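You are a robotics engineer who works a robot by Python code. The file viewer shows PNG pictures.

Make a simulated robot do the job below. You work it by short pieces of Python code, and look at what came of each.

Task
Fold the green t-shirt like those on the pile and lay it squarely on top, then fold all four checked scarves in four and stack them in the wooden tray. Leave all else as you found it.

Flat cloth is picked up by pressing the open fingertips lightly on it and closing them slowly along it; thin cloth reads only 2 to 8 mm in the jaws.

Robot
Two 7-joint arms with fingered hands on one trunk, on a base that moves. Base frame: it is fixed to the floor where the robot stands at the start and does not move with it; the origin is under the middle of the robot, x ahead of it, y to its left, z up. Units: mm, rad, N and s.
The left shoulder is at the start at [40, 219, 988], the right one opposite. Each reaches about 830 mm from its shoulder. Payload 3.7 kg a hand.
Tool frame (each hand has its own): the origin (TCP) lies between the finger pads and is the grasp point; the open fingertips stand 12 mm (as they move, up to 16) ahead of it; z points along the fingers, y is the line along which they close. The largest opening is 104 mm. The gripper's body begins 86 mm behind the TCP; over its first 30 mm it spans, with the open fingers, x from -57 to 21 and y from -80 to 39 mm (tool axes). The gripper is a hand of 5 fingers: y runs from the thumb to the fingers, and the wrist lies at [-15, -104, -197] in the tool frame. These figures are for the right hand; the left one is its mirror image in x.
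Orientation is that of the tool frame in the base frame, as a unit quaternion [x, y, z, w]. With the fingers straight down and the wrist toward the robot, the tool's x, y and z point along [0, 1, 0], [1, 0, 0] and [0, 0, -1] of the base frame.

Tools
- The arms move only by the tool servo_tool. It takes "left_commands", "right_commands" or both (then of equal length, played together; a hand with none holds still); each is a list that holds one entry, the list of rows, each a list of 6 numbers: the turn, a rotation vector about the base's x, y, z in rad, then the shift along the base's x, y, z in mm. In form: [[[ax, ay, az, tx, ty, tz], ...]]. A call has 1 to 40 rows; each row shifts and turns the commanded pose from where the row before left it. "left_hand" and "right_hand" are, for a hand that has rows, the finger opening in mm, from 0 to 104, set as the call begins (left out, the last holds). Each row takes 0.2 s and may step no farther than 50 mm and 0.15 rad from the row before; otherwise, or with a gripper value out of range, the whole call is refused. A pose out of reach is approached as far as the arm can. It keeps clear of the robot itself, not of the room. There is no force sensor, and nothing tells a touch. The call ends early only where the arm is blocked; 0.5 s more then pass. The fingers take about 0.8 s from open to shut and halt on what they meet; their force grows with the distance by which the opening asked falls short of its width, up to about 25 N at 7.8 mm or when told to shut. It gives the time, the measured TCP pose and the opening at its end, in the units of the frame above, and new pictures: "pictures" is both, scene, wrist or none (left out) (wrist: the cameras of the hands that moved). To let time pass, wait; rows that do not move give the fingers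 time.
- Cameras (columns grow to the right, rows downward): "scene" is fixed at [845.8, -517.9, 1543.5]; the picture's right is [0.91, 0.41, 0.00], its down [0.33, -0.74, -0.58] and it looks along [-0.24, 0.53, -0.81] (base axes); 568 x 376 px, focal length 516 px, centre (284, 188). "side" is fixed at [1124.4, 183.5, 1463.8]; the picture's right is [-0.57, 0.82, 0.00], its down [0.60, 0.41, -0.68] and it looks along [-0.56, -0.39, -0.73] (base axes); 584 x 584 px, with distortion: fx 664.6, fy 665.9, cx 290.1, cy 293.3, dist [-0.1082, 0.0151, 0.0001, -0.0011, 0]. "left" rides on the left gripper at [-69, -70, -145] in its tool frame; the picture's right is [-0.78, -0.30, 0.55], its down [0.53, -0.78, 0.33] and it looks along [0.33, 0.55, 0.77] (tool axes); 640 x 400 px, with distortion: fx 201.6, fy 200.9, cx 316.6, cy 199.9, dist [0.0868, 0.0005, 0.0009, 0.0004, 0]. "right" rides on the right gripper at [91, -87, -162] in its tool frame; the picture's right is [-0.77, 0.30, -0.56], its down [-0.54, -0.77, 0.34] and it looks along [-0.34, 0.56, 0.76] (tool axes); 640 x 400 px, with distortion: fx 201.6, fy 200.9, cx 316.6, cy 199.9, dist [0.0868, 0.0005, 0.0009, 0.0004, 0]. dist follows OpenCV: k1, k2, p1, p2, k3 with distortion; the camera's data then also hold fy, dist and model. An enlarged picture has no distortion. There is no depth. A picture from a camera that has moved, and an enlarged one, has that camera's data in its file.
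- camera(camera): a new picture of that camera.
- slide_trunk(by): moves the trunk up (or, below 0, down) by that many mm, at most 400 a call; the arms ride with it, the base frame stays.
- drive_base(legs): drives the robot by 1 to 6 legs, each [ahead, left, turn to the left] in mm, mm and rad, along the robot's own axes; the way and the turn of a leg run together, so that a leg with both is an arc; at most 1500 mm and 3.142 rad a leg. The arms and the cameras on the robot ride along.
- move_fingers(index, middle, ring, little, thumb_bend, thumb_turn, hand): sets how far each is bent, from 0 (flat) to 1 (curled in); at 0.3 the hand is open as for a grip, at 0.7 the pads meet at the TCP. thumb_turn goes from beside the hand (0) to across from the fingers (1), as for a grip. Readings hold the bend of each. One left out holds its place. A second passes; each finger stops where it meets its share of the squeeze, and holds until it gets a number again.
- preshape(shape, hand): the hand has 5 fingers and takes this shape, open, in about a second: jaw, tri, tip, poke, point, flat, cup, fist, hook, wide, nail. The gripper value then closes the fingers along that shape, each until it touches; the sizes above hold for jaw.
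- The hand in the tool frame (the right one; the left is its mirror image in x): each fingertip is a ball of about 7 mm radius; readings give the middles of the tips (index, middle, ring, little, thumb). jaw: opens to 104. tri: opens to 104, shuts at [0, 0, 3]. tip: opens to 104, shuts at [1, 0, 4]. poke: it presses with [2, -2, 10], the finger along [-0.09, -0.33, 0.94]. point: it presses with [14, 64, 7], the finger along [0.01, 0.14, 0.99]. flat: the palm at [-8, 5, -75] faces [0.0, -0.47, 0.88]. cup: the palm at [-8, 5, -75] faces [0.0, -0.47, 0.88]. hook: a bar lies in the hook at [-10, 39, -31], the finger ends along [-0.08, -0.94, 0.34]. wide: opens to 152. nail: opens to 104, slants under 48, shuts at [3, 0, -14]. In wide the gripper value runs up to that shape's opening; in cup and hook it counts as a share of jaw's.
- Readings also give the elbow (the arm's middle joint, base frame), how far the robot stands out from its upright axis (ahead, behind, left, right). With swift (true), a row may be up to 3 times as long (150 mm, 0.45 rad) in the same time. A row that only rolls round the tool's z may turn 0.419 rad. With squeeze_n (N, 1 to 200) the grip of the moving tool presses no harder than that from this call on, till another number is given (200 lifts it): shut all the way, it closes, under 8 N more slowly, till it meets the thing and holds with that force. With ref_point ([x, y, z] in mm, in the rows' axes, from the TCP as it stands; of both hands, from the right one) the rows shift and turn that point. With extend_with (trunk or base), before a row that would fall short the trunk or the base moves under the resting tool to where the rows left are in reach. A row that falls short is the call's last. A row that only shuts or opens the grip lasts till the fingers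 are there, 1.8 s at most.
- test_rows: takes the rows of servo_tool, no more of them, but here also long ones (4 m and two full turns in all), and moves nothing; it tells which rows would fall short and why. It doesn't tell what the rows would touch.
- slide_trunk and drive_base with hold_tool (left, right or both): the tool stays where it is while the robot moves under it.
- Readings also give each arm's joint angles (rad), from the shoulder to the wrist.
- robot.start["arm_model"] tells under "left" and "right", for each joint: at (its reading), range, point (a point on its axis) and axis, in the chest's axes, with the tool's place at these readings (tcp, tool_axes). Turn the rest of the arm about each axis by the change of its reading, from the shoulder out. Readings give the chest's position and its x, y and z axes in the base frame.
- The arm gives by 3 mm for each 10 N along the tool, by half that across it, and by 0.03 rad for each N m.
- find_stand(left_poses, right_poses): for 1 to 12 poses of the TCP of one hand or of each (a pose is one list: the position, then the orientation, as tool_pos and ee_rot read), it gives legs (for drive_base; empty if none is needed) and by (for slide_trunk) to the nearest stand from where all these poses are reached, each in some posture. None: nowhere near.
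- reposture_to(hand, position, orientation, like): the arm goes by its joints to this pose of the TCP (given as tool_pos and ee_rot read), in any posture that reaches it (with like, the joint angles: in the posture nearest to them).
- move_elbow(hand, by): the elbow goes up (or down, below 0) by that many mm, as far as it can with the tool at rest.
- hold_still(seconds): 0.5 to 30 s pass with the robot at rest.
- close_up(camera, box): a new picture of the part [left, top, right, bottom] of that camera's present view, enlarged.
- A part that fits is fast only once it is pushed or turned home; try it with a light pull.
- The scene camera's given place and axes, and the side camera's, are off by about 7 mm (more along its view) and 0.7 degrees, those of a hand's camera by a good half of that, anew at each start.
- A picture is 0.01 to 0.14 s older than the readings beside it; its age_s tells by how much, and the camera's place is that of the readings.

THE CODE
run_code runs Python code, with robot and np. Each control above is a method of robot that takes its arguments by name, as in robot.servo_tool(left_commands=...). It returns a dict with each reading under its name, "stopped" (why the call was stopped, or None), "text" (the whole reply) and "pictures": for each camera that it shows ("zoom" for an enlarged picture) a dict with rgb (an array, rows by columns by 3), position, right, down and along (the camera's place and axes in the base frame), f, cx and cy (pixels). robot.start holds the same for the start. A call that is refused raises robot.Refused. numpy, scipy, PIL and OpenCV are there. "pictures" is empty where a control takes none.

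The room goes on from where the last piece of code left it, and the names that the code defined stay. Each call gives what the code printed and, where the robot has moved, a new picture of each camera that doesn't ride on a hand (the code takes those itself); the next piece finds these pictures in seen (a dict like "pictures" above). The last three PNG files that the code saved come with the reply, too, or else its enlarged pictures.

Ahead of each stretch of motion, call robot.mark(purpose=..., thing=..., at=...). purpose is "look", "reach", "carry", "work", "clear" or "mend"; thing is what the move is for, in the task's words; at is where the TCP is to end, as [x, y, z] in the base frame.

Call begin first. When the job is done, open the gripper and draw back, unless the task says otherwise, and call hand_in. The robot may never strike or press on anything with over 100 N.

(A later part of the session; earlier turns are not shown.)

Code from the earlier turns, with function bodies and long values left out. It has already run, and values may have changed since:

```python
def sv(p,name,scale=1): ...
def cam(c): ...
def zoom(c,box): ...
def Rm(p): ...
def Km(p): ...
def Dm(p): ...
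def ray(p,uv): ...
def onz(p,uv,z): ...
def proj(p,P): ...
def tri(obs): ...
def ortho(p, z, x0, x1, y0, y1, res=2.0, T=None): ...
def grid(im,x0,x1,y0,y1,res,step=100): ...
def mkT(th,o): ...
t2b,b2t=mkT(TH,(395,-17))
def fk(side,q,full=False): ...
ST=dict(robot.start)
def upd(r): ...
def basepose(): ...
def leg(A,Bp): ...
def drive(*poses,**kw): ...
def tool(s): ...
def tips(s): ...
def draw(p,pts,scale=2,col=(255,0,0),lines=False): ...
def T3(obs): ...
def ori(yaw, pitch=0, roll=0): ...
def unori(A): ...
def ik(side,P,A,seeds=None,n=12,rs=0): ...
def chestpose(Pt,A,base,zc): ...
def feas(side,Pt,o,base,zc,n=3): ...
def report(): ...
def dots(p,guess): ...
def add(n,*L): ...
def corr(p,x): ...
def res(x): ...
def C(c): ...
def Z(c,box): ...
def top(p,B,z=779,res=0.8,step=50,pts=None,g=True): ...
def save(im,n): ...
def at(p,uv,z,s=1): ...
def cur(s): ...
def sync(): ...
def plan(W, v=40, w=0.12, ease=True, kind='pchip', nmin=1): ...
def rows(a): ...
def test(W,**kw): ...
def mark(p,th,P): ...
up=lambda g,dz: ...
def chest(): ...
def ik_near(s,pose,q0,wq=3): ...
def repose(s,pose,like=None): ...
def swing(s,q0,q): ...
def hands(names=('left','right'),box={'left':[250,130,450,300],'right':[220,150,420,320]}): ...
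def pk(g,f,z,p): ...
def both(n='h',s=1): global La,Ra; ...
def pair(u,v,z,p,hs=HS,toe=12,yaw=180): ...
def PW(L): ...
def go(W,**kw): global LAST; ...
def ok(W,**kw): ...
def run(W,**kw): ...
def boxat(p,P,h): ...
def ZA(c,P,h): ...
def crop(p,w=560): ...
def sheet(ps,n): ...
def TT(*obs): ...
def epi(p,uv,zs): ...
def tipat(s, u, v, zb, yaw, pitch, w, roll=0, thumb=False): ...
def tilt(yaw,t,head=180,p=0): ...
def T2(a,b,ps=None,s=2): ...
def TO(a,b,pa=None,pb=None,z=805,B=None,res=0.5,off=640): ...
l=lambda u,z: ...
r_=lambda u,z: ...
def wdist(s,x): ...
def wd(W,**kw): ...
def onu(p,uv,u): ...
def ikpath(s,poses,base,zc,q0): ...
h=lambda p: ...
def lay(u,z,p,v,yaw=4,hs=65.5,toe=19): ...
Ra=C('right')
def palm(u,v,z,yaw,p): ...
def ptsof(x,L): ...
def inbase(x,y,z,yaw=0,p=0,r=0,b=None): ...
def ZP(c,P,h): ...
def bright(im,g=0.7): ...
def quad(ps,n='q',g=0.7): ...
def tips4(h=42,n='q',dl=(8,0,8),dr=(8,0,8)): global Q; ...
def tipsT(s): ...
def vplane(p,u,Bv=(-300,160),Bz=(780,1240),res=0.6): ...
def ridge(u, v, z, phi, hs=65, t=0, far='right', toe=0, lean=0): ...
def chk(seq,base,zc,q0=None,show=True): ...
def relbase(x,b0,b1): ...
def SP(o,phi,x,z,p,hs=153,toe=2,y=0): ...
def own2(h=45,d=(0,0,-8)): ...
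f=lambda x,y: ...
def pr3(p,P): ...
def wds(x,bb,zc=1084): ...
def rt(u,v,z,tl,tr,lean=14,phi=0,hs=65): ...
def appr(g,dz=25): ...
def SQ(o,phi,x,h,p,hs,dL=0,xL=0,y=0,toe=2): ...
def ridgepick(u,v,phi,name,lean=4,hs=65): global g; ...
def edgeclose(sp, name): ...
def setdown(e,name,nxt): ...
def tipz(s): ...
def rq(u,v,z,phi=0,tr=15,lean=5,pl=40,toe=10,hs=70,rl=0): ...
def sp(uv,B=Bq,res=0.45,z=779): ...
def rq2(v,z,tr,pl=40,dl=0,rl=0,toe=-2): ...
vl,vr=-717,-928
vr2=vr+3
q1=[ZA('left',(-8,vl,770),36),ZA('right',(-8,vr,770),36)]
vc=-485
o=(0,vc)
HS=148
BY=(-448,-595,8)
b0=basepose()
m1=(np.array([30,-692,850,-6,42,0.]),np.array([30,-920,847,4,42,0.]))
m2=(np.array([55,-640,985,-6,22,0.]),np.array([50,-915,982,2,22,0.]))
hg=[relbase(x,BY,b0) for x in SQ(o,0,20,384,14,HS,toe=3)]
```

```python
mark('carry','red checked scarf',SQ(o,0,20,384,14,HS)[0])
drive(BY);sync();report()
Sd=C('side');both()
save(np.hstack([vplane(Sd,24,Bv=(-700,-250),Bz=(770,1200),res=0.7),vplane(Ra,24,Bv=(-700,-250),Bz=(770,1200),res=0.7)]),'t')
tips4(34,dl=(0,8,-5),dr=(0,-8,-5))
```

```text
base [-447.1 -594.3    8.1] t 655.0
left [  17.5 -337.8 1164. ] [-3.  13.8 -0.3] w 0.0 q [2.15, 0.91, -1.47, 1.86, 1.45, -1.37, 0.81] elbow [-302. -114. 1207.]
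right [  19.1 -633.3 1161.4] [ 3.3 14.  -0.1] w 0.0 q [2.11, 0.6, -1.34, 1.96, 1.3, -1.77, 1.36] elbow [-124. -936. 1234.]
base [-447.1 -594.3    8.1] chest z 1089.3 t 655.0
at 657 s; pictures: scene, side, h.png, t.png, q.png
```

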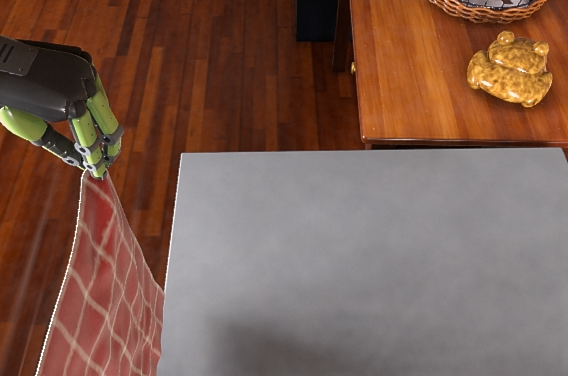

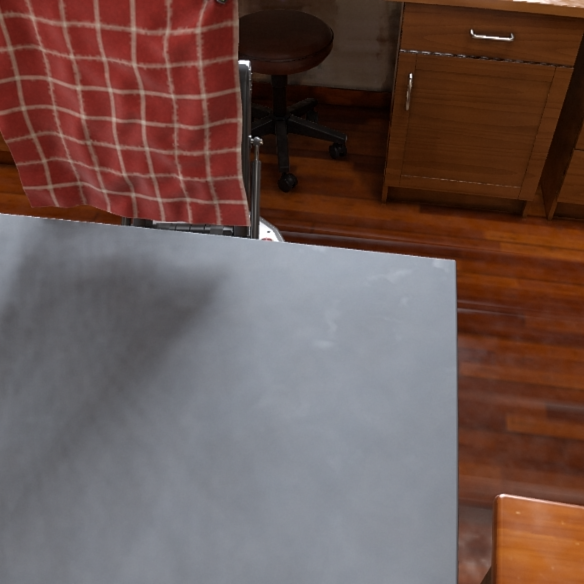

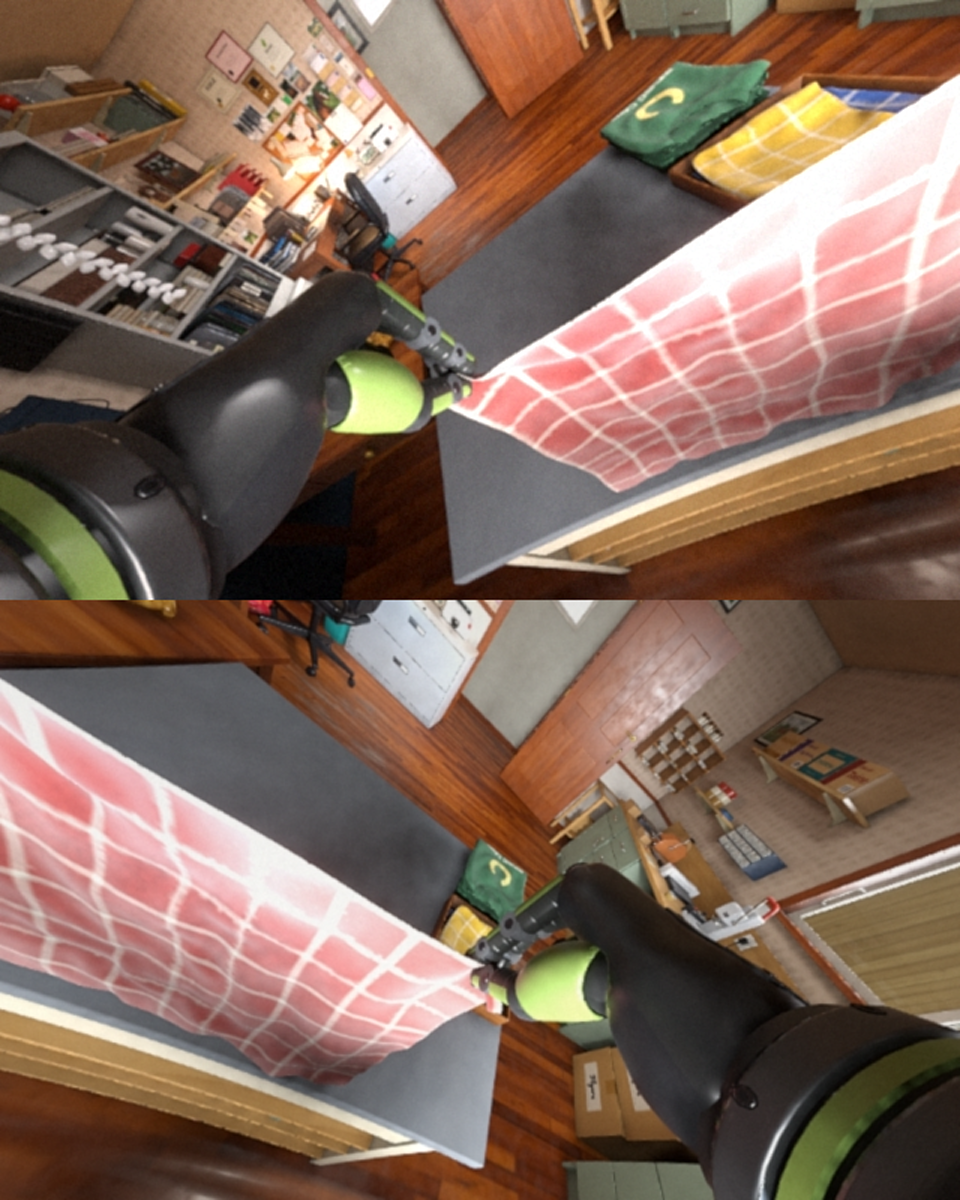

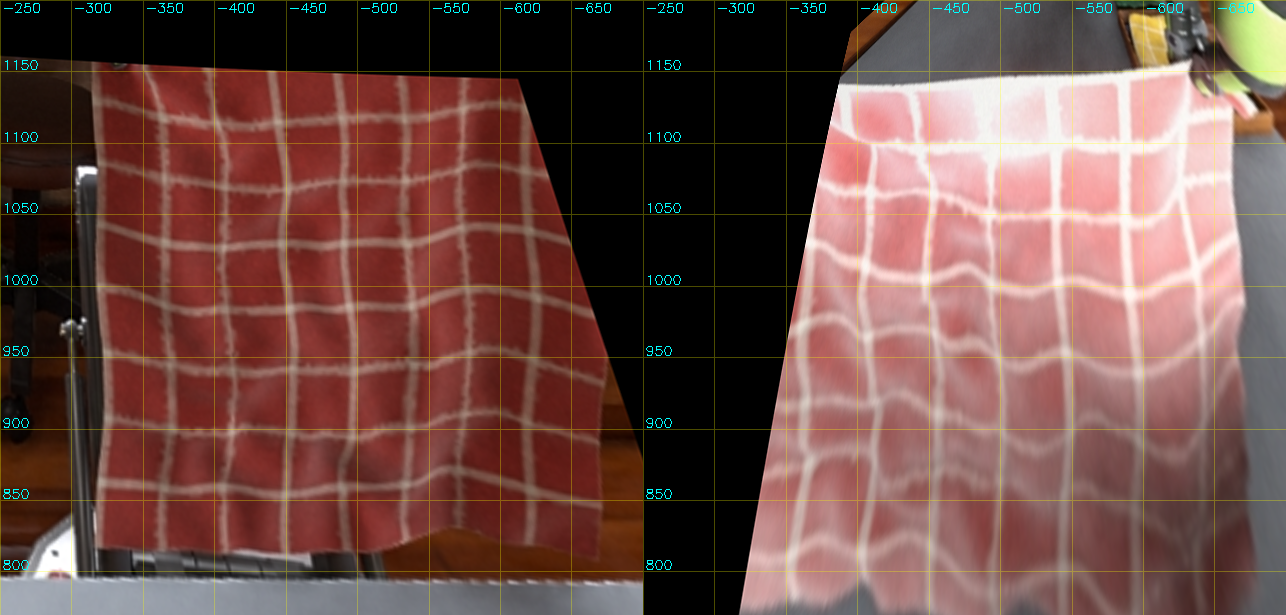

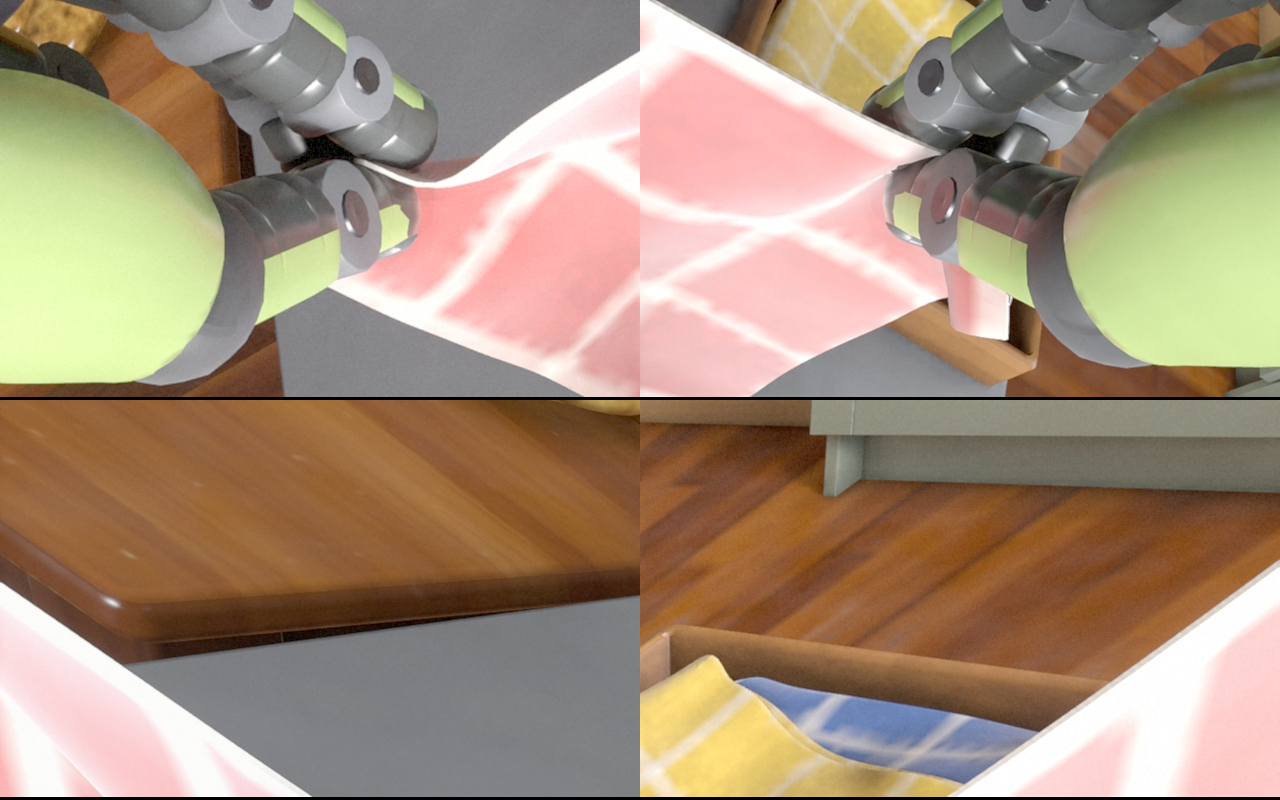

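```python
o=(0,-482)
path=[SQ(o,0,*t,HS) for t in [(-50,370,8),(-56,330,8),(-45,292,9),(30,272,15),(140,224,24),(236,175,30),(268,166,31)]]
mark('work','red checked scarf',path[-1][0])
run(PW(path),v=24)
S=ZA('side',(60,-480,780),140);Sc=ZA('scene',(100,-340,780),90)
save(np.vstack([top(S,(-30,130,-700,-250),z=779,res=0.4,step=20),top(Sc,(-30,250,-700,-250),z=779,res=0.4,step=20)]),'t')
```

```text
left [ 268.5 -335.2  946.8   -2.    30.9   -0.1] err [ 0.5 -1.2 -0.2 -0.  -0.1 -0.1] w 0.0 t 662.5
right [ 268.8 -630.7  942.9    1.9   31.     0.1] err [ 0.8 -0.7 -1.1 -0.1 -0.   0.1] w 0.0 t 662.5
at 663 s; pictures: scene, side, t.png
```

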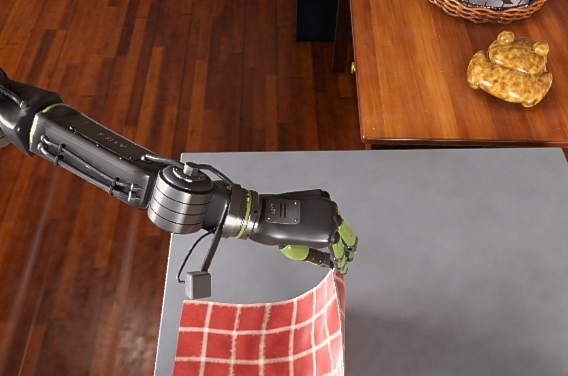

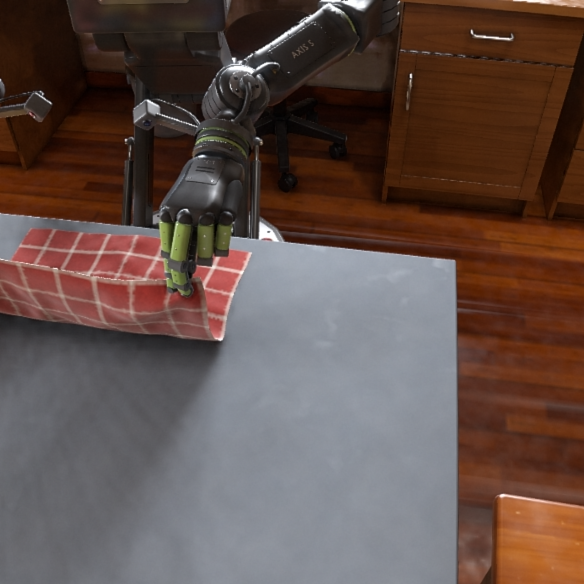

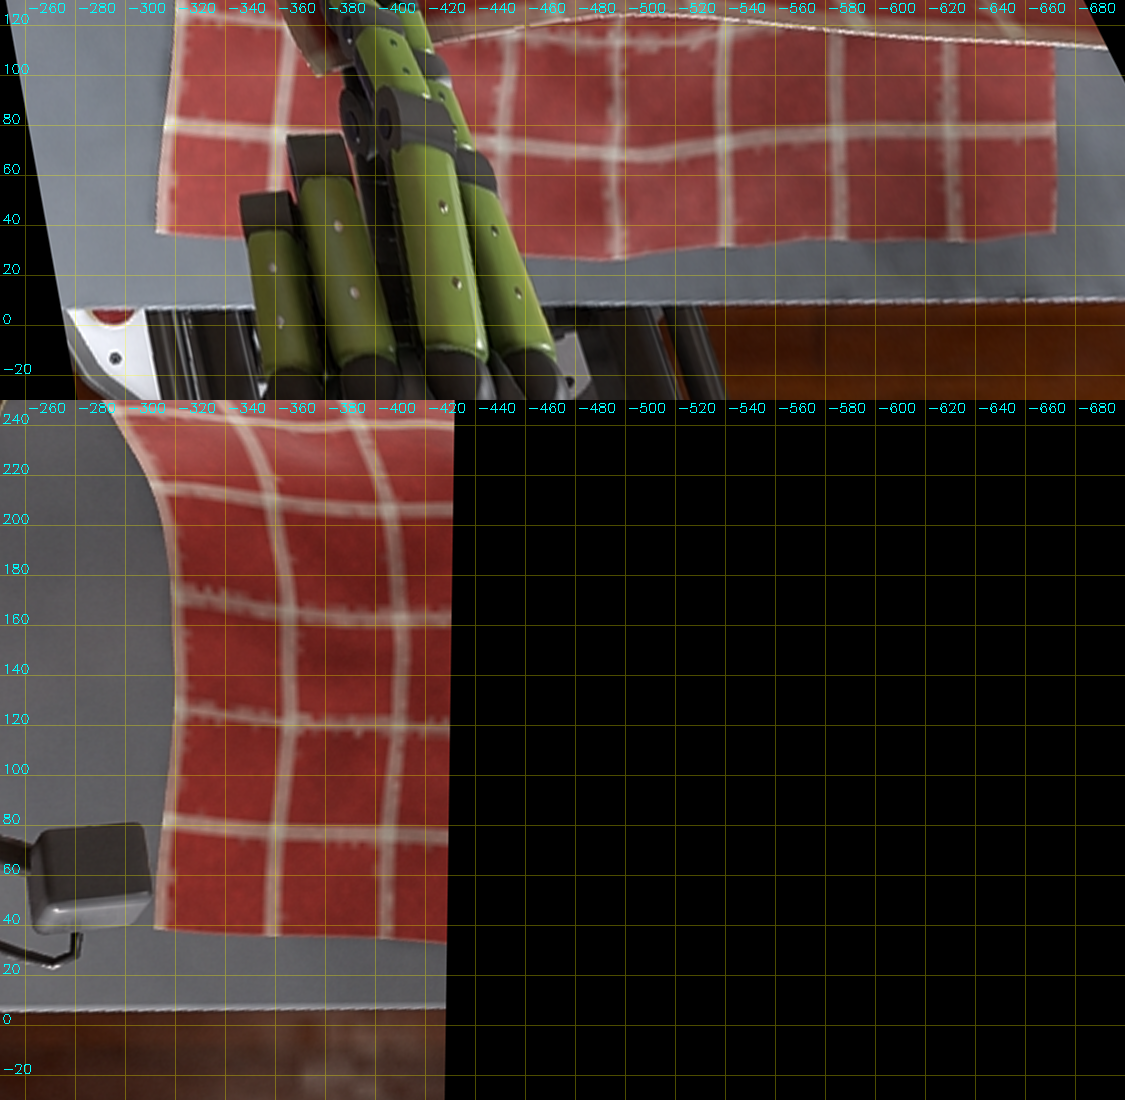

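```python
o2=(37,-487);HS=148.5
path=[SQ(o2,0,*t,HS) for t in [(190,163,28),(136,146,26),(80,95,25),(40,56,26)]]
mark('work','red checked scarf',path[-1][0])
run(PW(path),v=22)
S=ZA('side',(110,-480,780),150);both()
Bq=(-10,250,-700,-270)
save(np.vstack([top(S,Bq,z=779,res=0.45,step=20)]),'t')
a=ZA('left',(50,-330,795),50);b=ZA('right',(50,-645,795),50)
quad([a,b],'q',0.8)
```

```text
left [  77.3 -340.1  836.7   -2.1   25.8   -0.1] err [ 0.3 -1.6 -0.3 -0.1 -0.2 -0.1] w 0.0 t 665.7
right [  77.3 -636.1  834.     2.1   26.1   -0. ] err [ 0.3 -0.6 -0.   0.1  0.1 -0. ] w 0.0 t 665.7
at 666 s; pictures: scene, side, h.png, t.png, q.png
```

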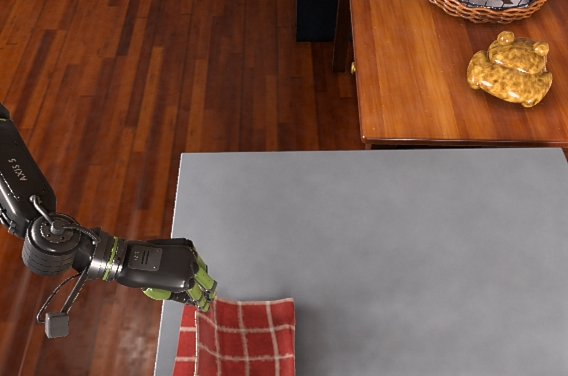

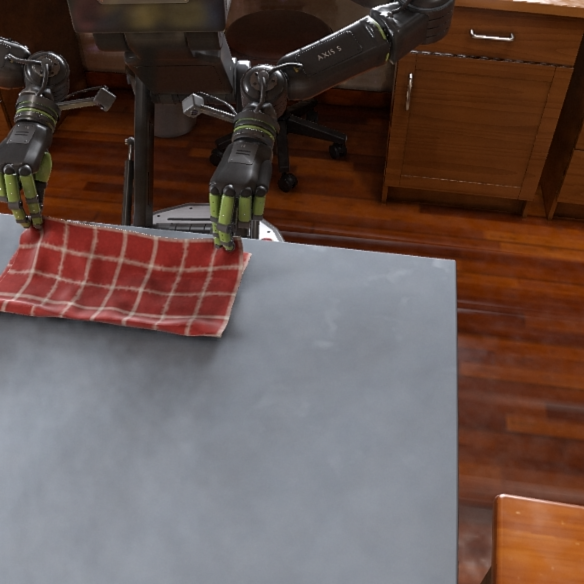

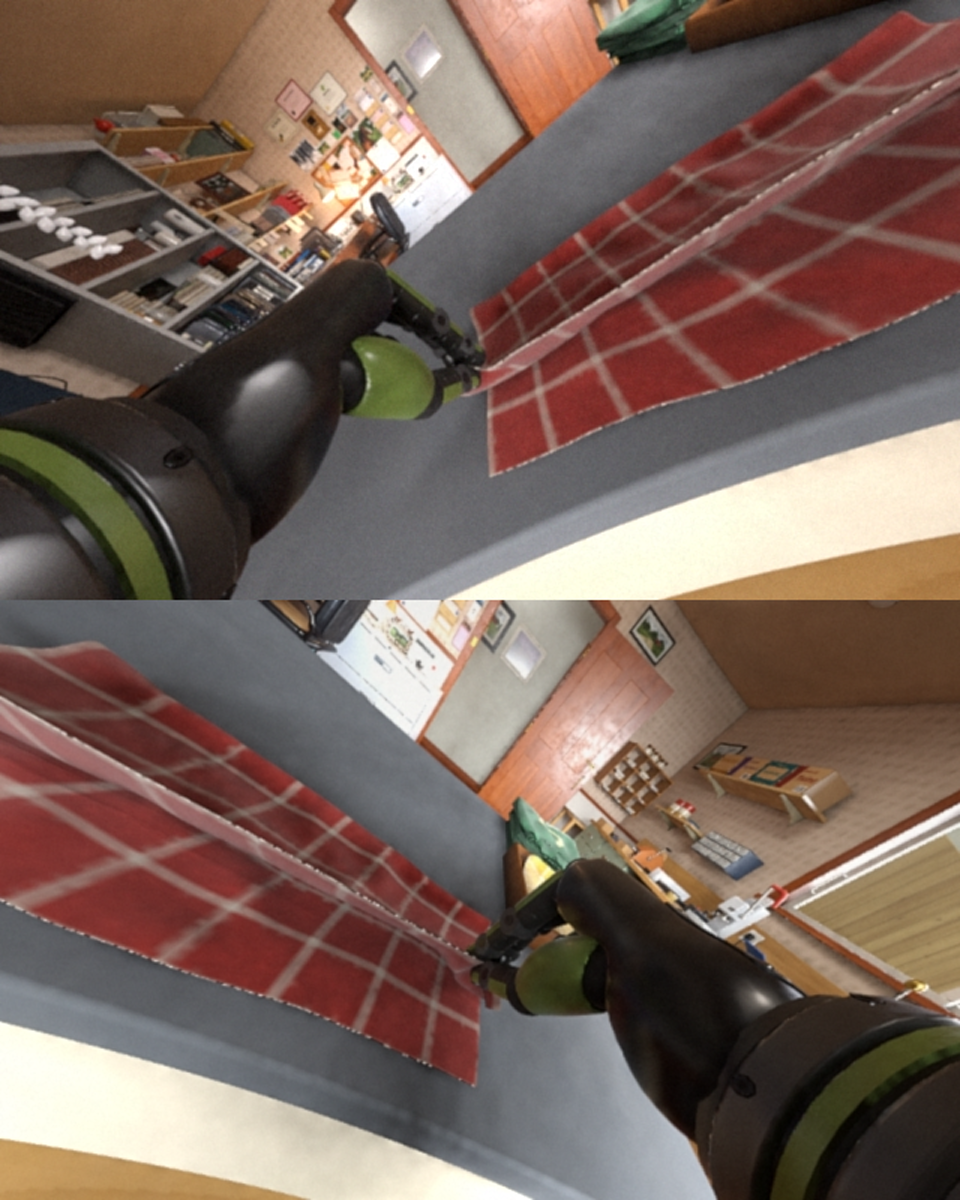

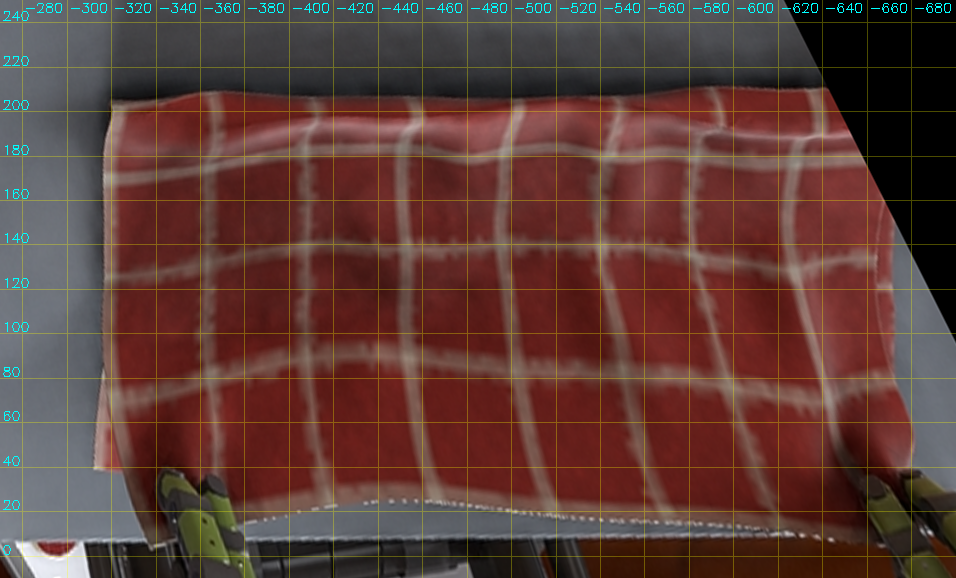

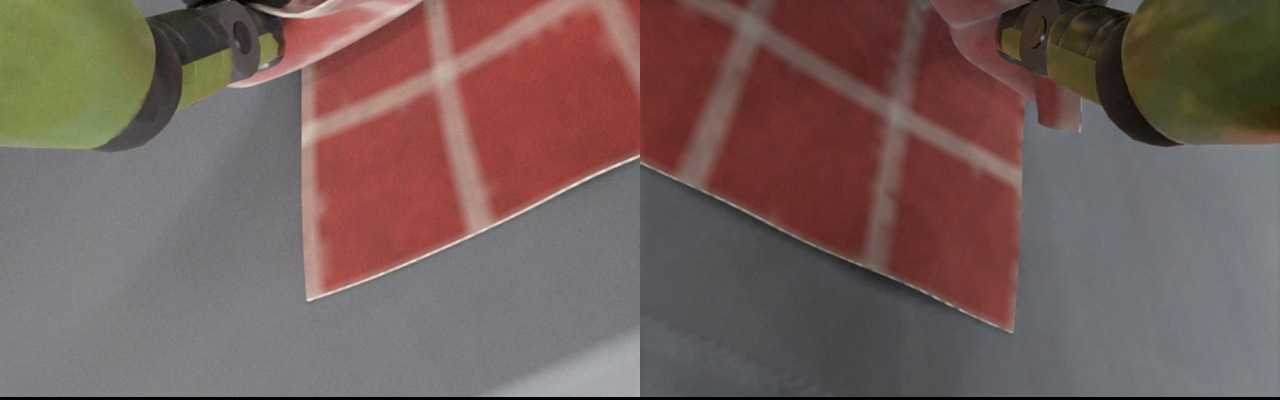

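```python
print('lowL',b2t(onz(a,np.array((308,300.)),779)).round(1),'lowR',b2t(onz(b,np.array((373,332.)),779)).round(1))
Sr=ZA('side',(75,-645,825),36);b2=ZA('right',(75,-645,822),26);a2=ZA('left',(75,-330,828),24);Sl=ZA('side',(75,-335,830),36)
quad([a2,b2,Sl,Sr],'q',0.7)
```

```text
lowL [[  40.9 -313.   779. ]] lowR [[  38.1 -675.   779. ]]
at 666 s; pictures: q.png
```

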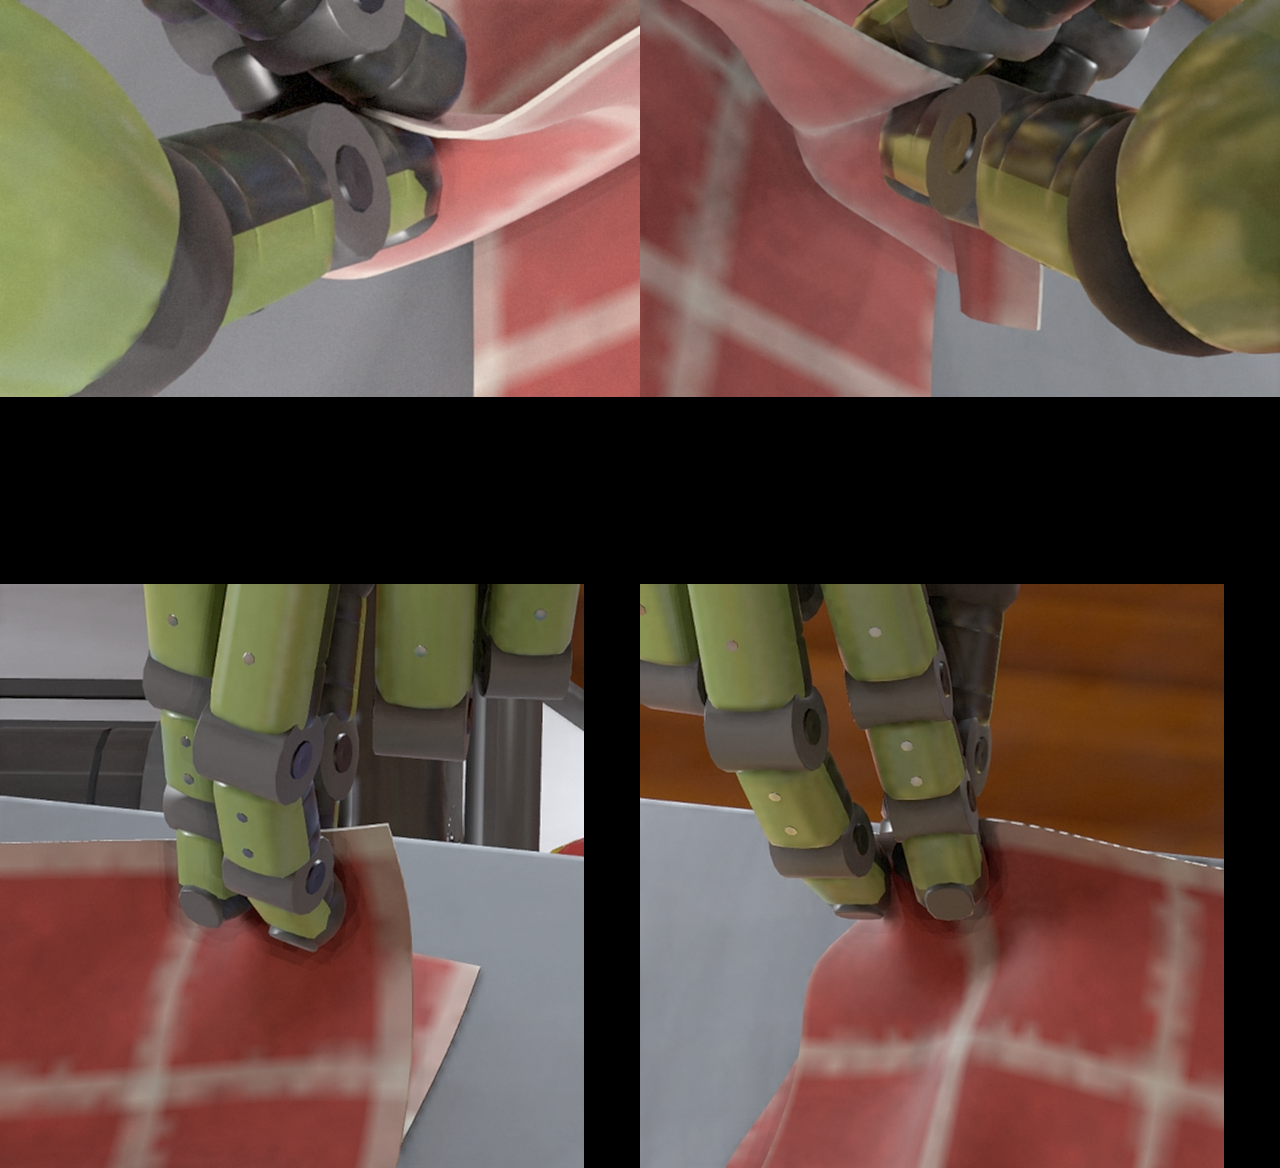

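```python
e=(np.array([46,-339,803,-2,27,0.]),np.array([43,-636,806,2,27,0.]))
mark('work','red checked scarf',e[0]);run(PW([e]),v=16)
a=ZA('left',(42,-340,790),50);b=ZA('right',(40,-640,790),50);S=ZA('side',(110,-480,780),150)
quad([a,b],'q',0.8)
save(np.vstack([top(S,Bq,z=779,res=0.45,step=20)]),'t')
both()
```

```text
left [  46.1 -340.6  803.1   -2.2   27.1    0.2] err [ 0.1 -1.6  0.1 -0.2  0.1  0.2] w 0.0 t 667.1
right [  43.4 -637.3  806.     2.    26.8   -0.2] err [ 0.4 -1.3  0.   0.  -0.2 -0.2] w 0.0 t 667.1
at 667 s; pictures: scene, side, q.png, t.png, h.png
```

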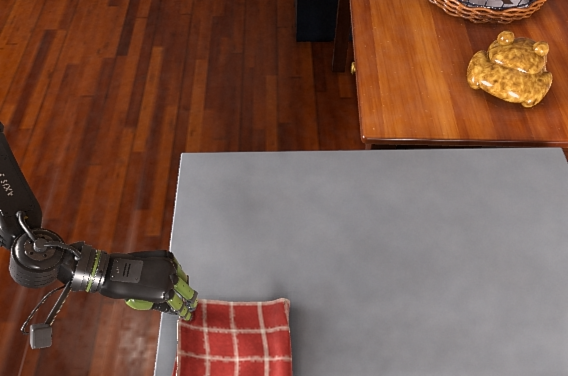

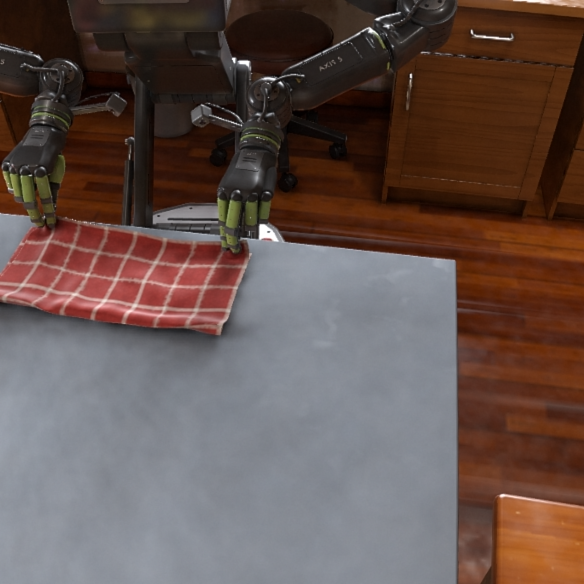

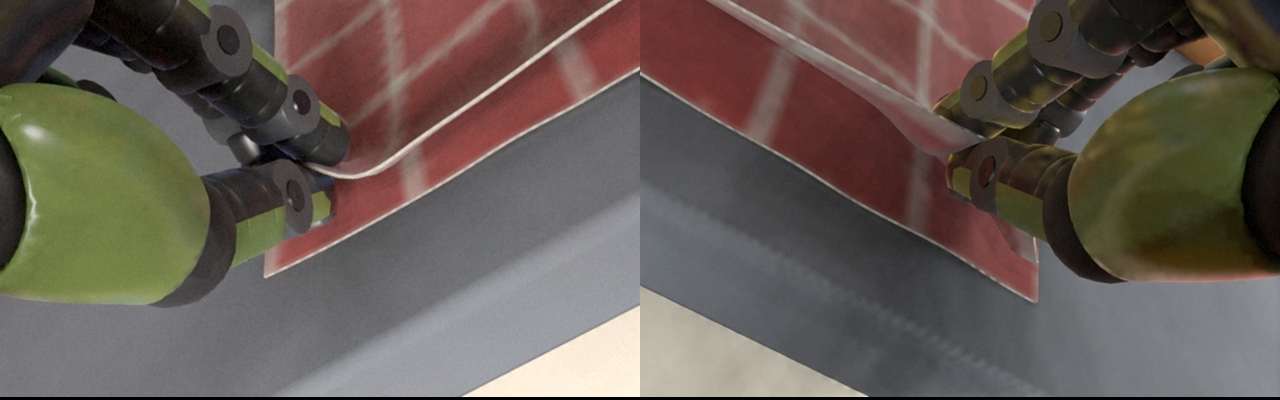

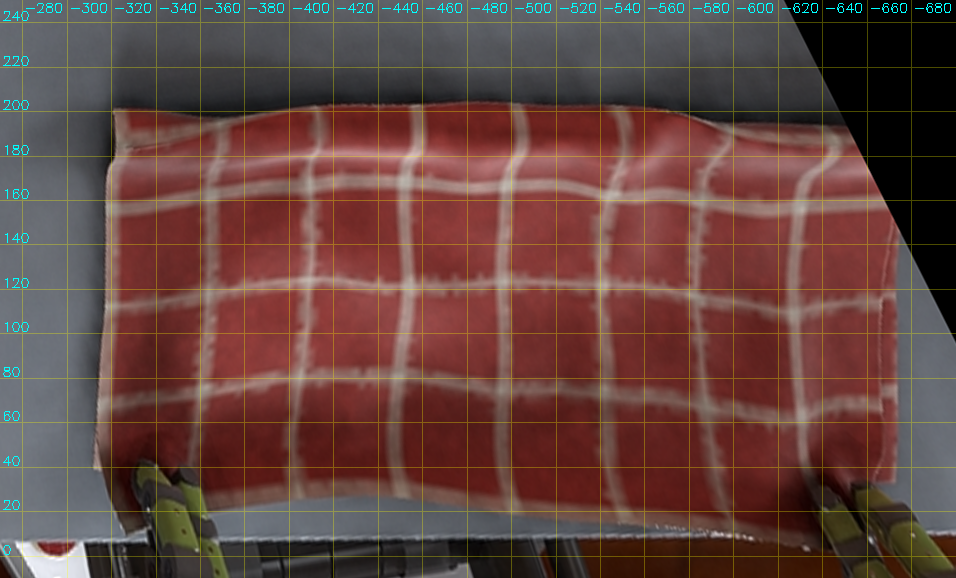

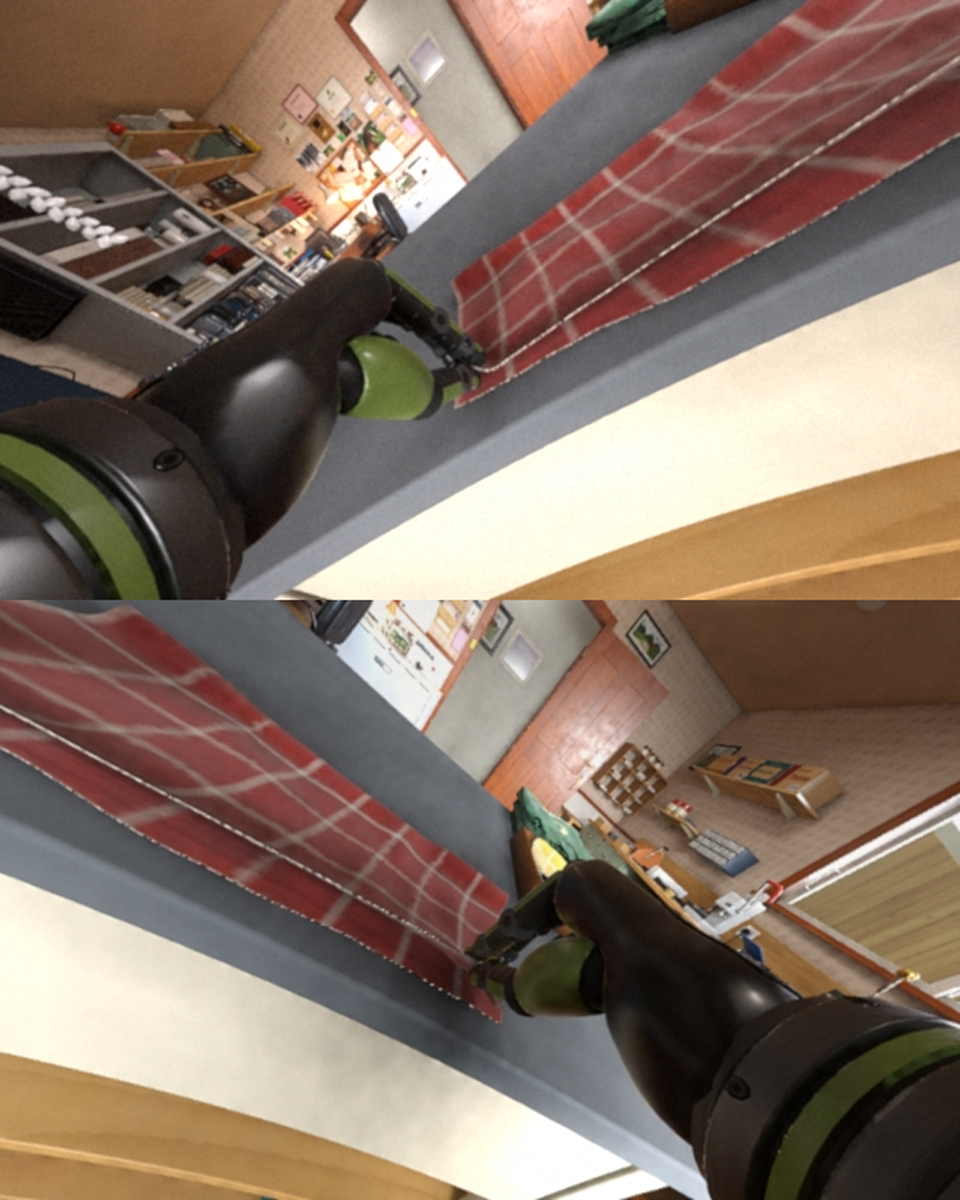

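```python
BS=(-395,-535,11);b0=basepose()
hl=np.array([25,-470,900,0,20,0.]);hr=np.array([185,-505,915,84,1,-3.])
nxt=(relbase(hl,BS,b0),relbase(hr,BS,b0));print(nxt)
l0,r0=e;mark('clear','red checked scarf',nxt[0])
run({'left':[l0+[-9,0,3,0,-2,0]],'right':[r0+[-8,0,2,0,-2,0]]},grip=30,hold=1,v=8,ease=False)
run({'left':[l0+[-22,0,28,0,-8,0],nxt[0]],'right':[r0+[-22,0,28,0,-8,0],nxt[1]]},v=30)
S=ZA('side',(110,-480,780),150);both()
save(np.vstack([top(S,Bq,z=779,res=0.45,step=20)]),'t')
```

```text
(array([ -24.4, -550.3,  900. ,   -2.9,   20. ,    0. ]), array([ 133.7, -593.2,  915. ,   81.1,    1. ,   -3. ]))
left [  37.5 -340.2  805.6   -2.1   25.    -0.1] err [ 0.5 -1.2 -0.4 -0.1  0.  -0.1] w 30.9 t 668.4
right [  35.7 -636.9  808.3    2.    24.8   -0.1] err [ 0.7 -0.9  0.3 -0.  -0.2 -0.1] w 31.1 t 668.4
left [ -24.4 -552.6  899.8   -2.7   20.     0.4] err [-0.  -2.3 -0.2  0.1 -0.   0.4] w 31.1 t 672.0
right [ 134.3 -595.3  915.4   80.9    1.2   -3.1] err [ 0.7 -2.   0.4 -0.2  0.2 -0.1] w 31.1 t 672.0
at 672 s; pictures: scene, side, h.png, t.png
```

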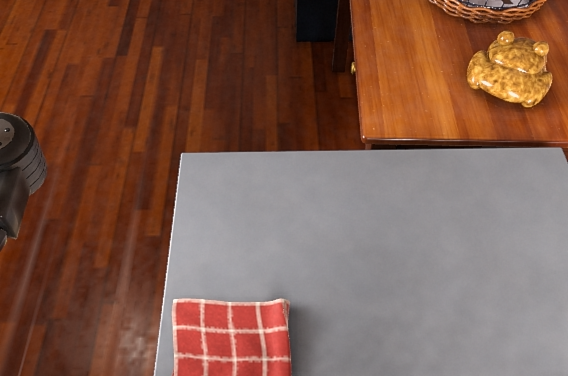

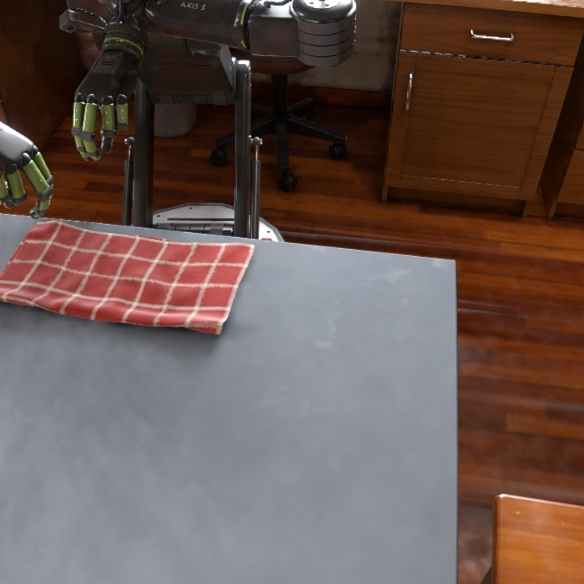

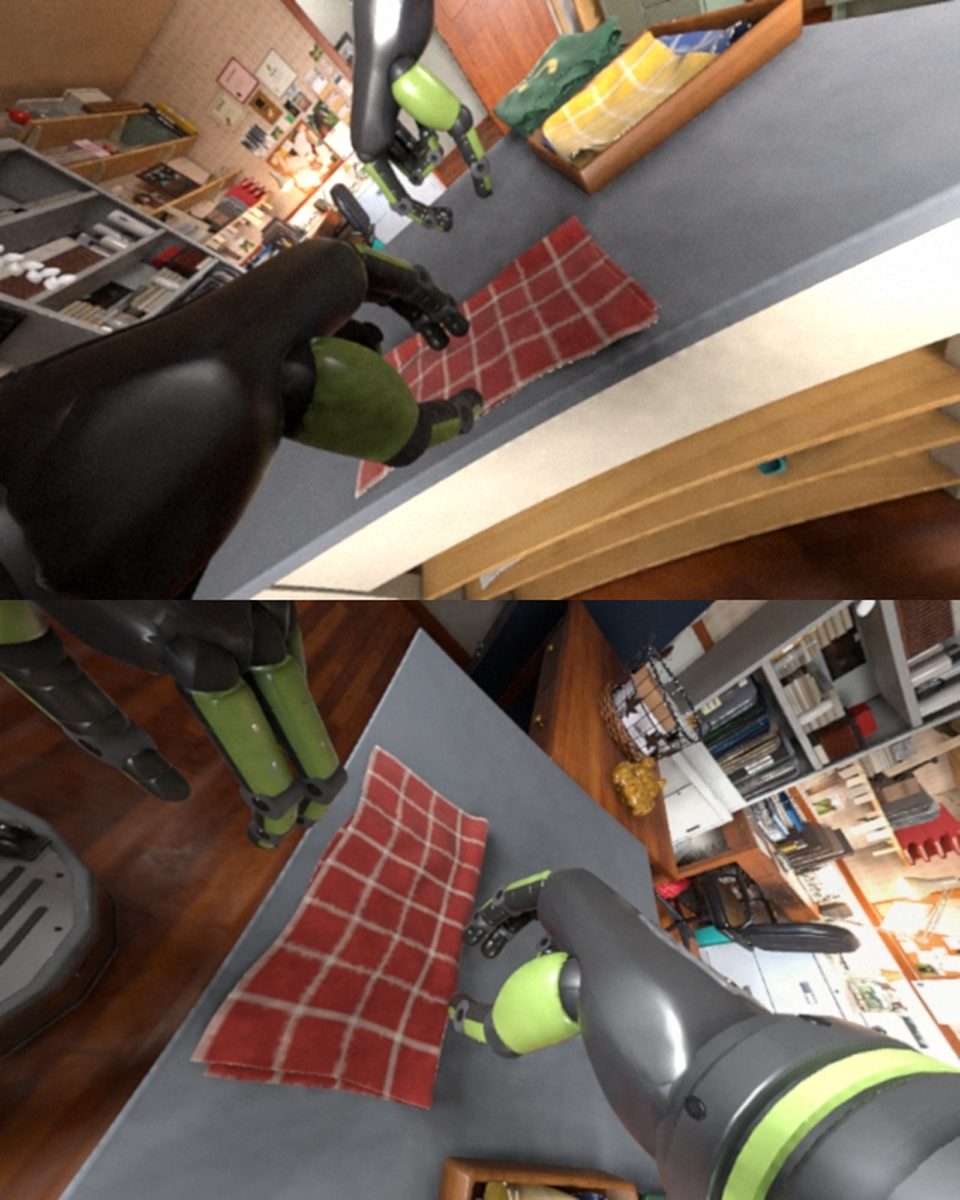

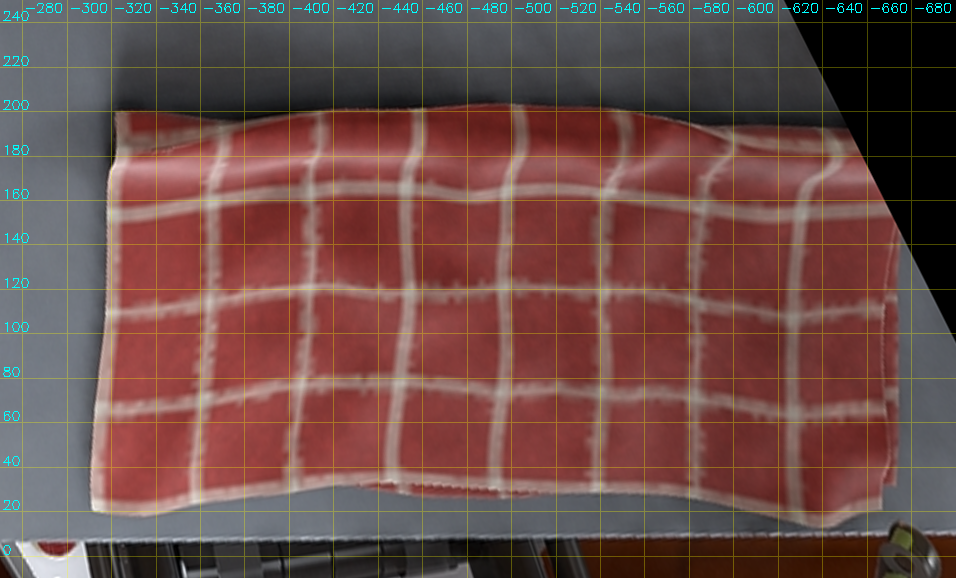

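```python
mark('reach','red checked scarf',hr)
drive(BS);sync();report()
a=ZA('left',(50,-495,780),70);b=ZA('right',(140,-495,785),85)
B2=(0,240,-600,-380)
save(top(b,B2,z=785,res=0.35,step=20),'t')
save(top(a,(-10,110,-600,-400),z=780,res=0.25,step=20),'t2')
```

```text
base [-400.5 -539.6   11.6] t 673.7
left [  24.2 -472.1  900.2] [ 0.2 20.  -0. ] w 31.1 q [1.45, 0.36, -1.62, 2.26, 0.44, -1.69, 1.64] elbow [-124. -165. 1052.]
right [ 184.2 -506.7  915.1] [84.1  1.  -2.7] w 31.1 q [1.65, 0.56, -1.63, 1.31, 1.98, -0.99, -0.65] elbow [ -13. -839. 1111.]
base [-400.5 -539.6   11.6] chest z 1088.9 t 673.7
at 674 s; pictures: scene, side, t.png, t2.png
```

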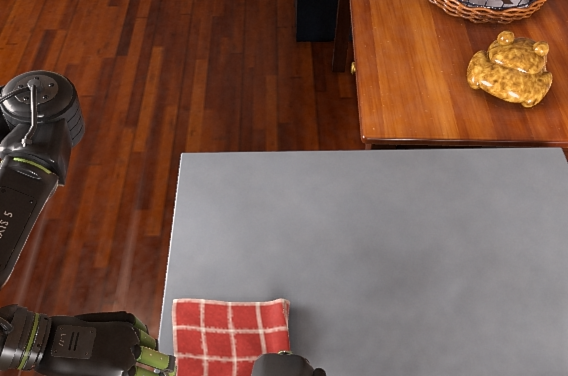

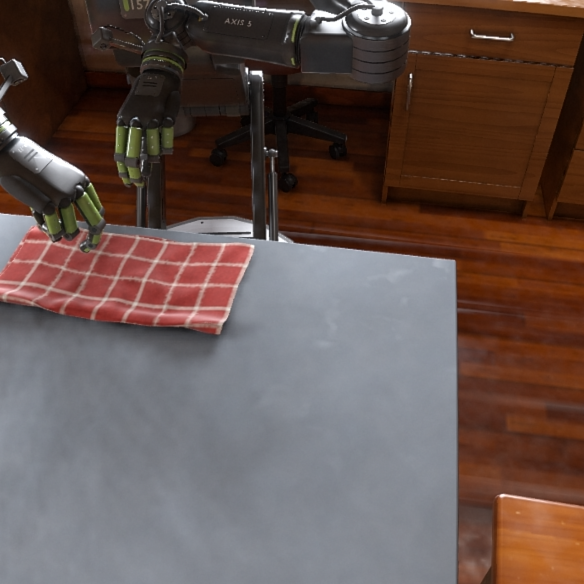

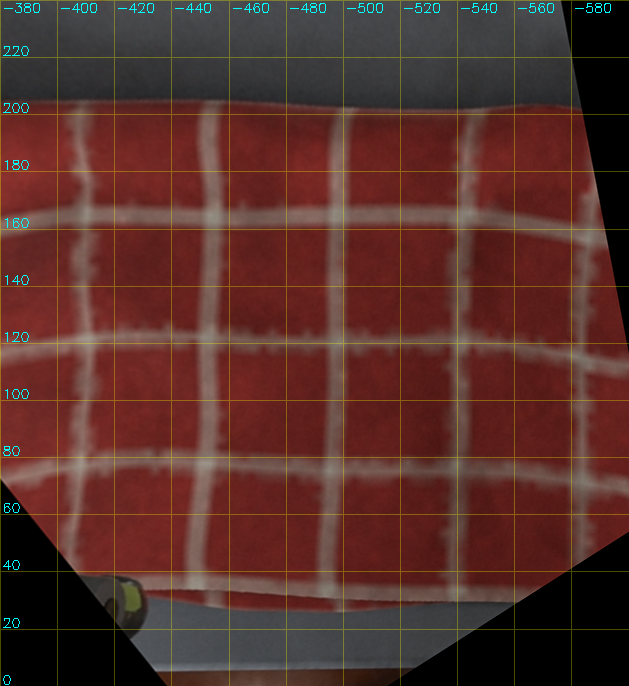

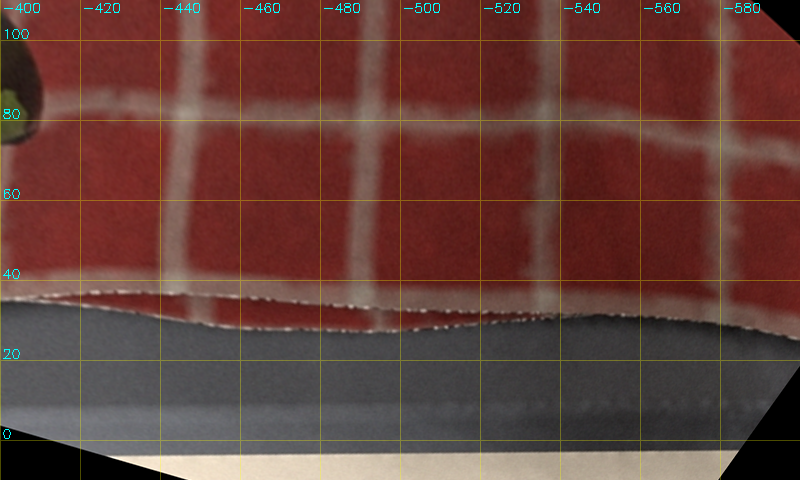

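```python
gR=np.array([181,-498.5,788,89,0.9,-2.5]);WL=60;vm=-492
gL=tipat('left',54,vm,777.5,0,4,WL)
mark('reach','red checked scarf',gR)
run({'left':[gL+[0,4,50,0,6,0],up(gL,14)],'right':[gR+[0,-1,60,0,0,0],up(gR,18)]},grip={'left':WL,'right':40},v=28)
run({'left':[gL],'right':[gR]},v=9,ease=False)
q1=own2();print(ST['right_fingertips'])
run({'right':[gR]},grip=0,sq=9,hold=4);print(ST['right_fingertips'])
quad(q1+[ZA('left',cur('right')[:3],32),ZA('right',cur('right')[:3]+[0,0,-8],36)],'q',0.65)
```

```text
left [  16.  -495.   803.1   -0.1    4.    -0.2] err [-0.4 -0.5 -0.3 -0.1  0.  -0.2] w 58.6 t 675.1
right [ 180.3 -498.3  805.7   89.2    1.2   -2.5] err [-0.7  0.2 -0.3  0.2  0.3  0. ] w 39.7 t 675.1
left [  16.  -494.7  790.5   -0.1    4.    -0.2] err [-0.3 -0.2  1.1 -0.1  0.  -0.2] w 58.8 t 676.0
right [ 180.8 -498.9  789.8   89.1    1.2   -2.7] err [-0.2 -0.4  1.8  0.1  0.3 -0.2] w 39.9 t 676.0
[[8.6, 27.4, 3.8], [-9.4, 26.2, 3.1], [-24.1, -6.6, -54.0], [-36.7, -8.5, -62.2], [-0.5, -28.2, 2.3]]
right [ 181.1 -498.5  790.9   89.1    1.3   -2.7] err [ 0.1  0.   2.9  0.1  0.4 -0.2] w 2.7 t 677.5
[[8.7, 5.8, 4.8], [-9.2, 6.6, 5.0], [-24.1, -6.6, -54.0], [-36.7, -8.5, -62.2], [-0.8, -16.1, 4.6]]
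at 679 s; pictures: scene, side, q.png
```

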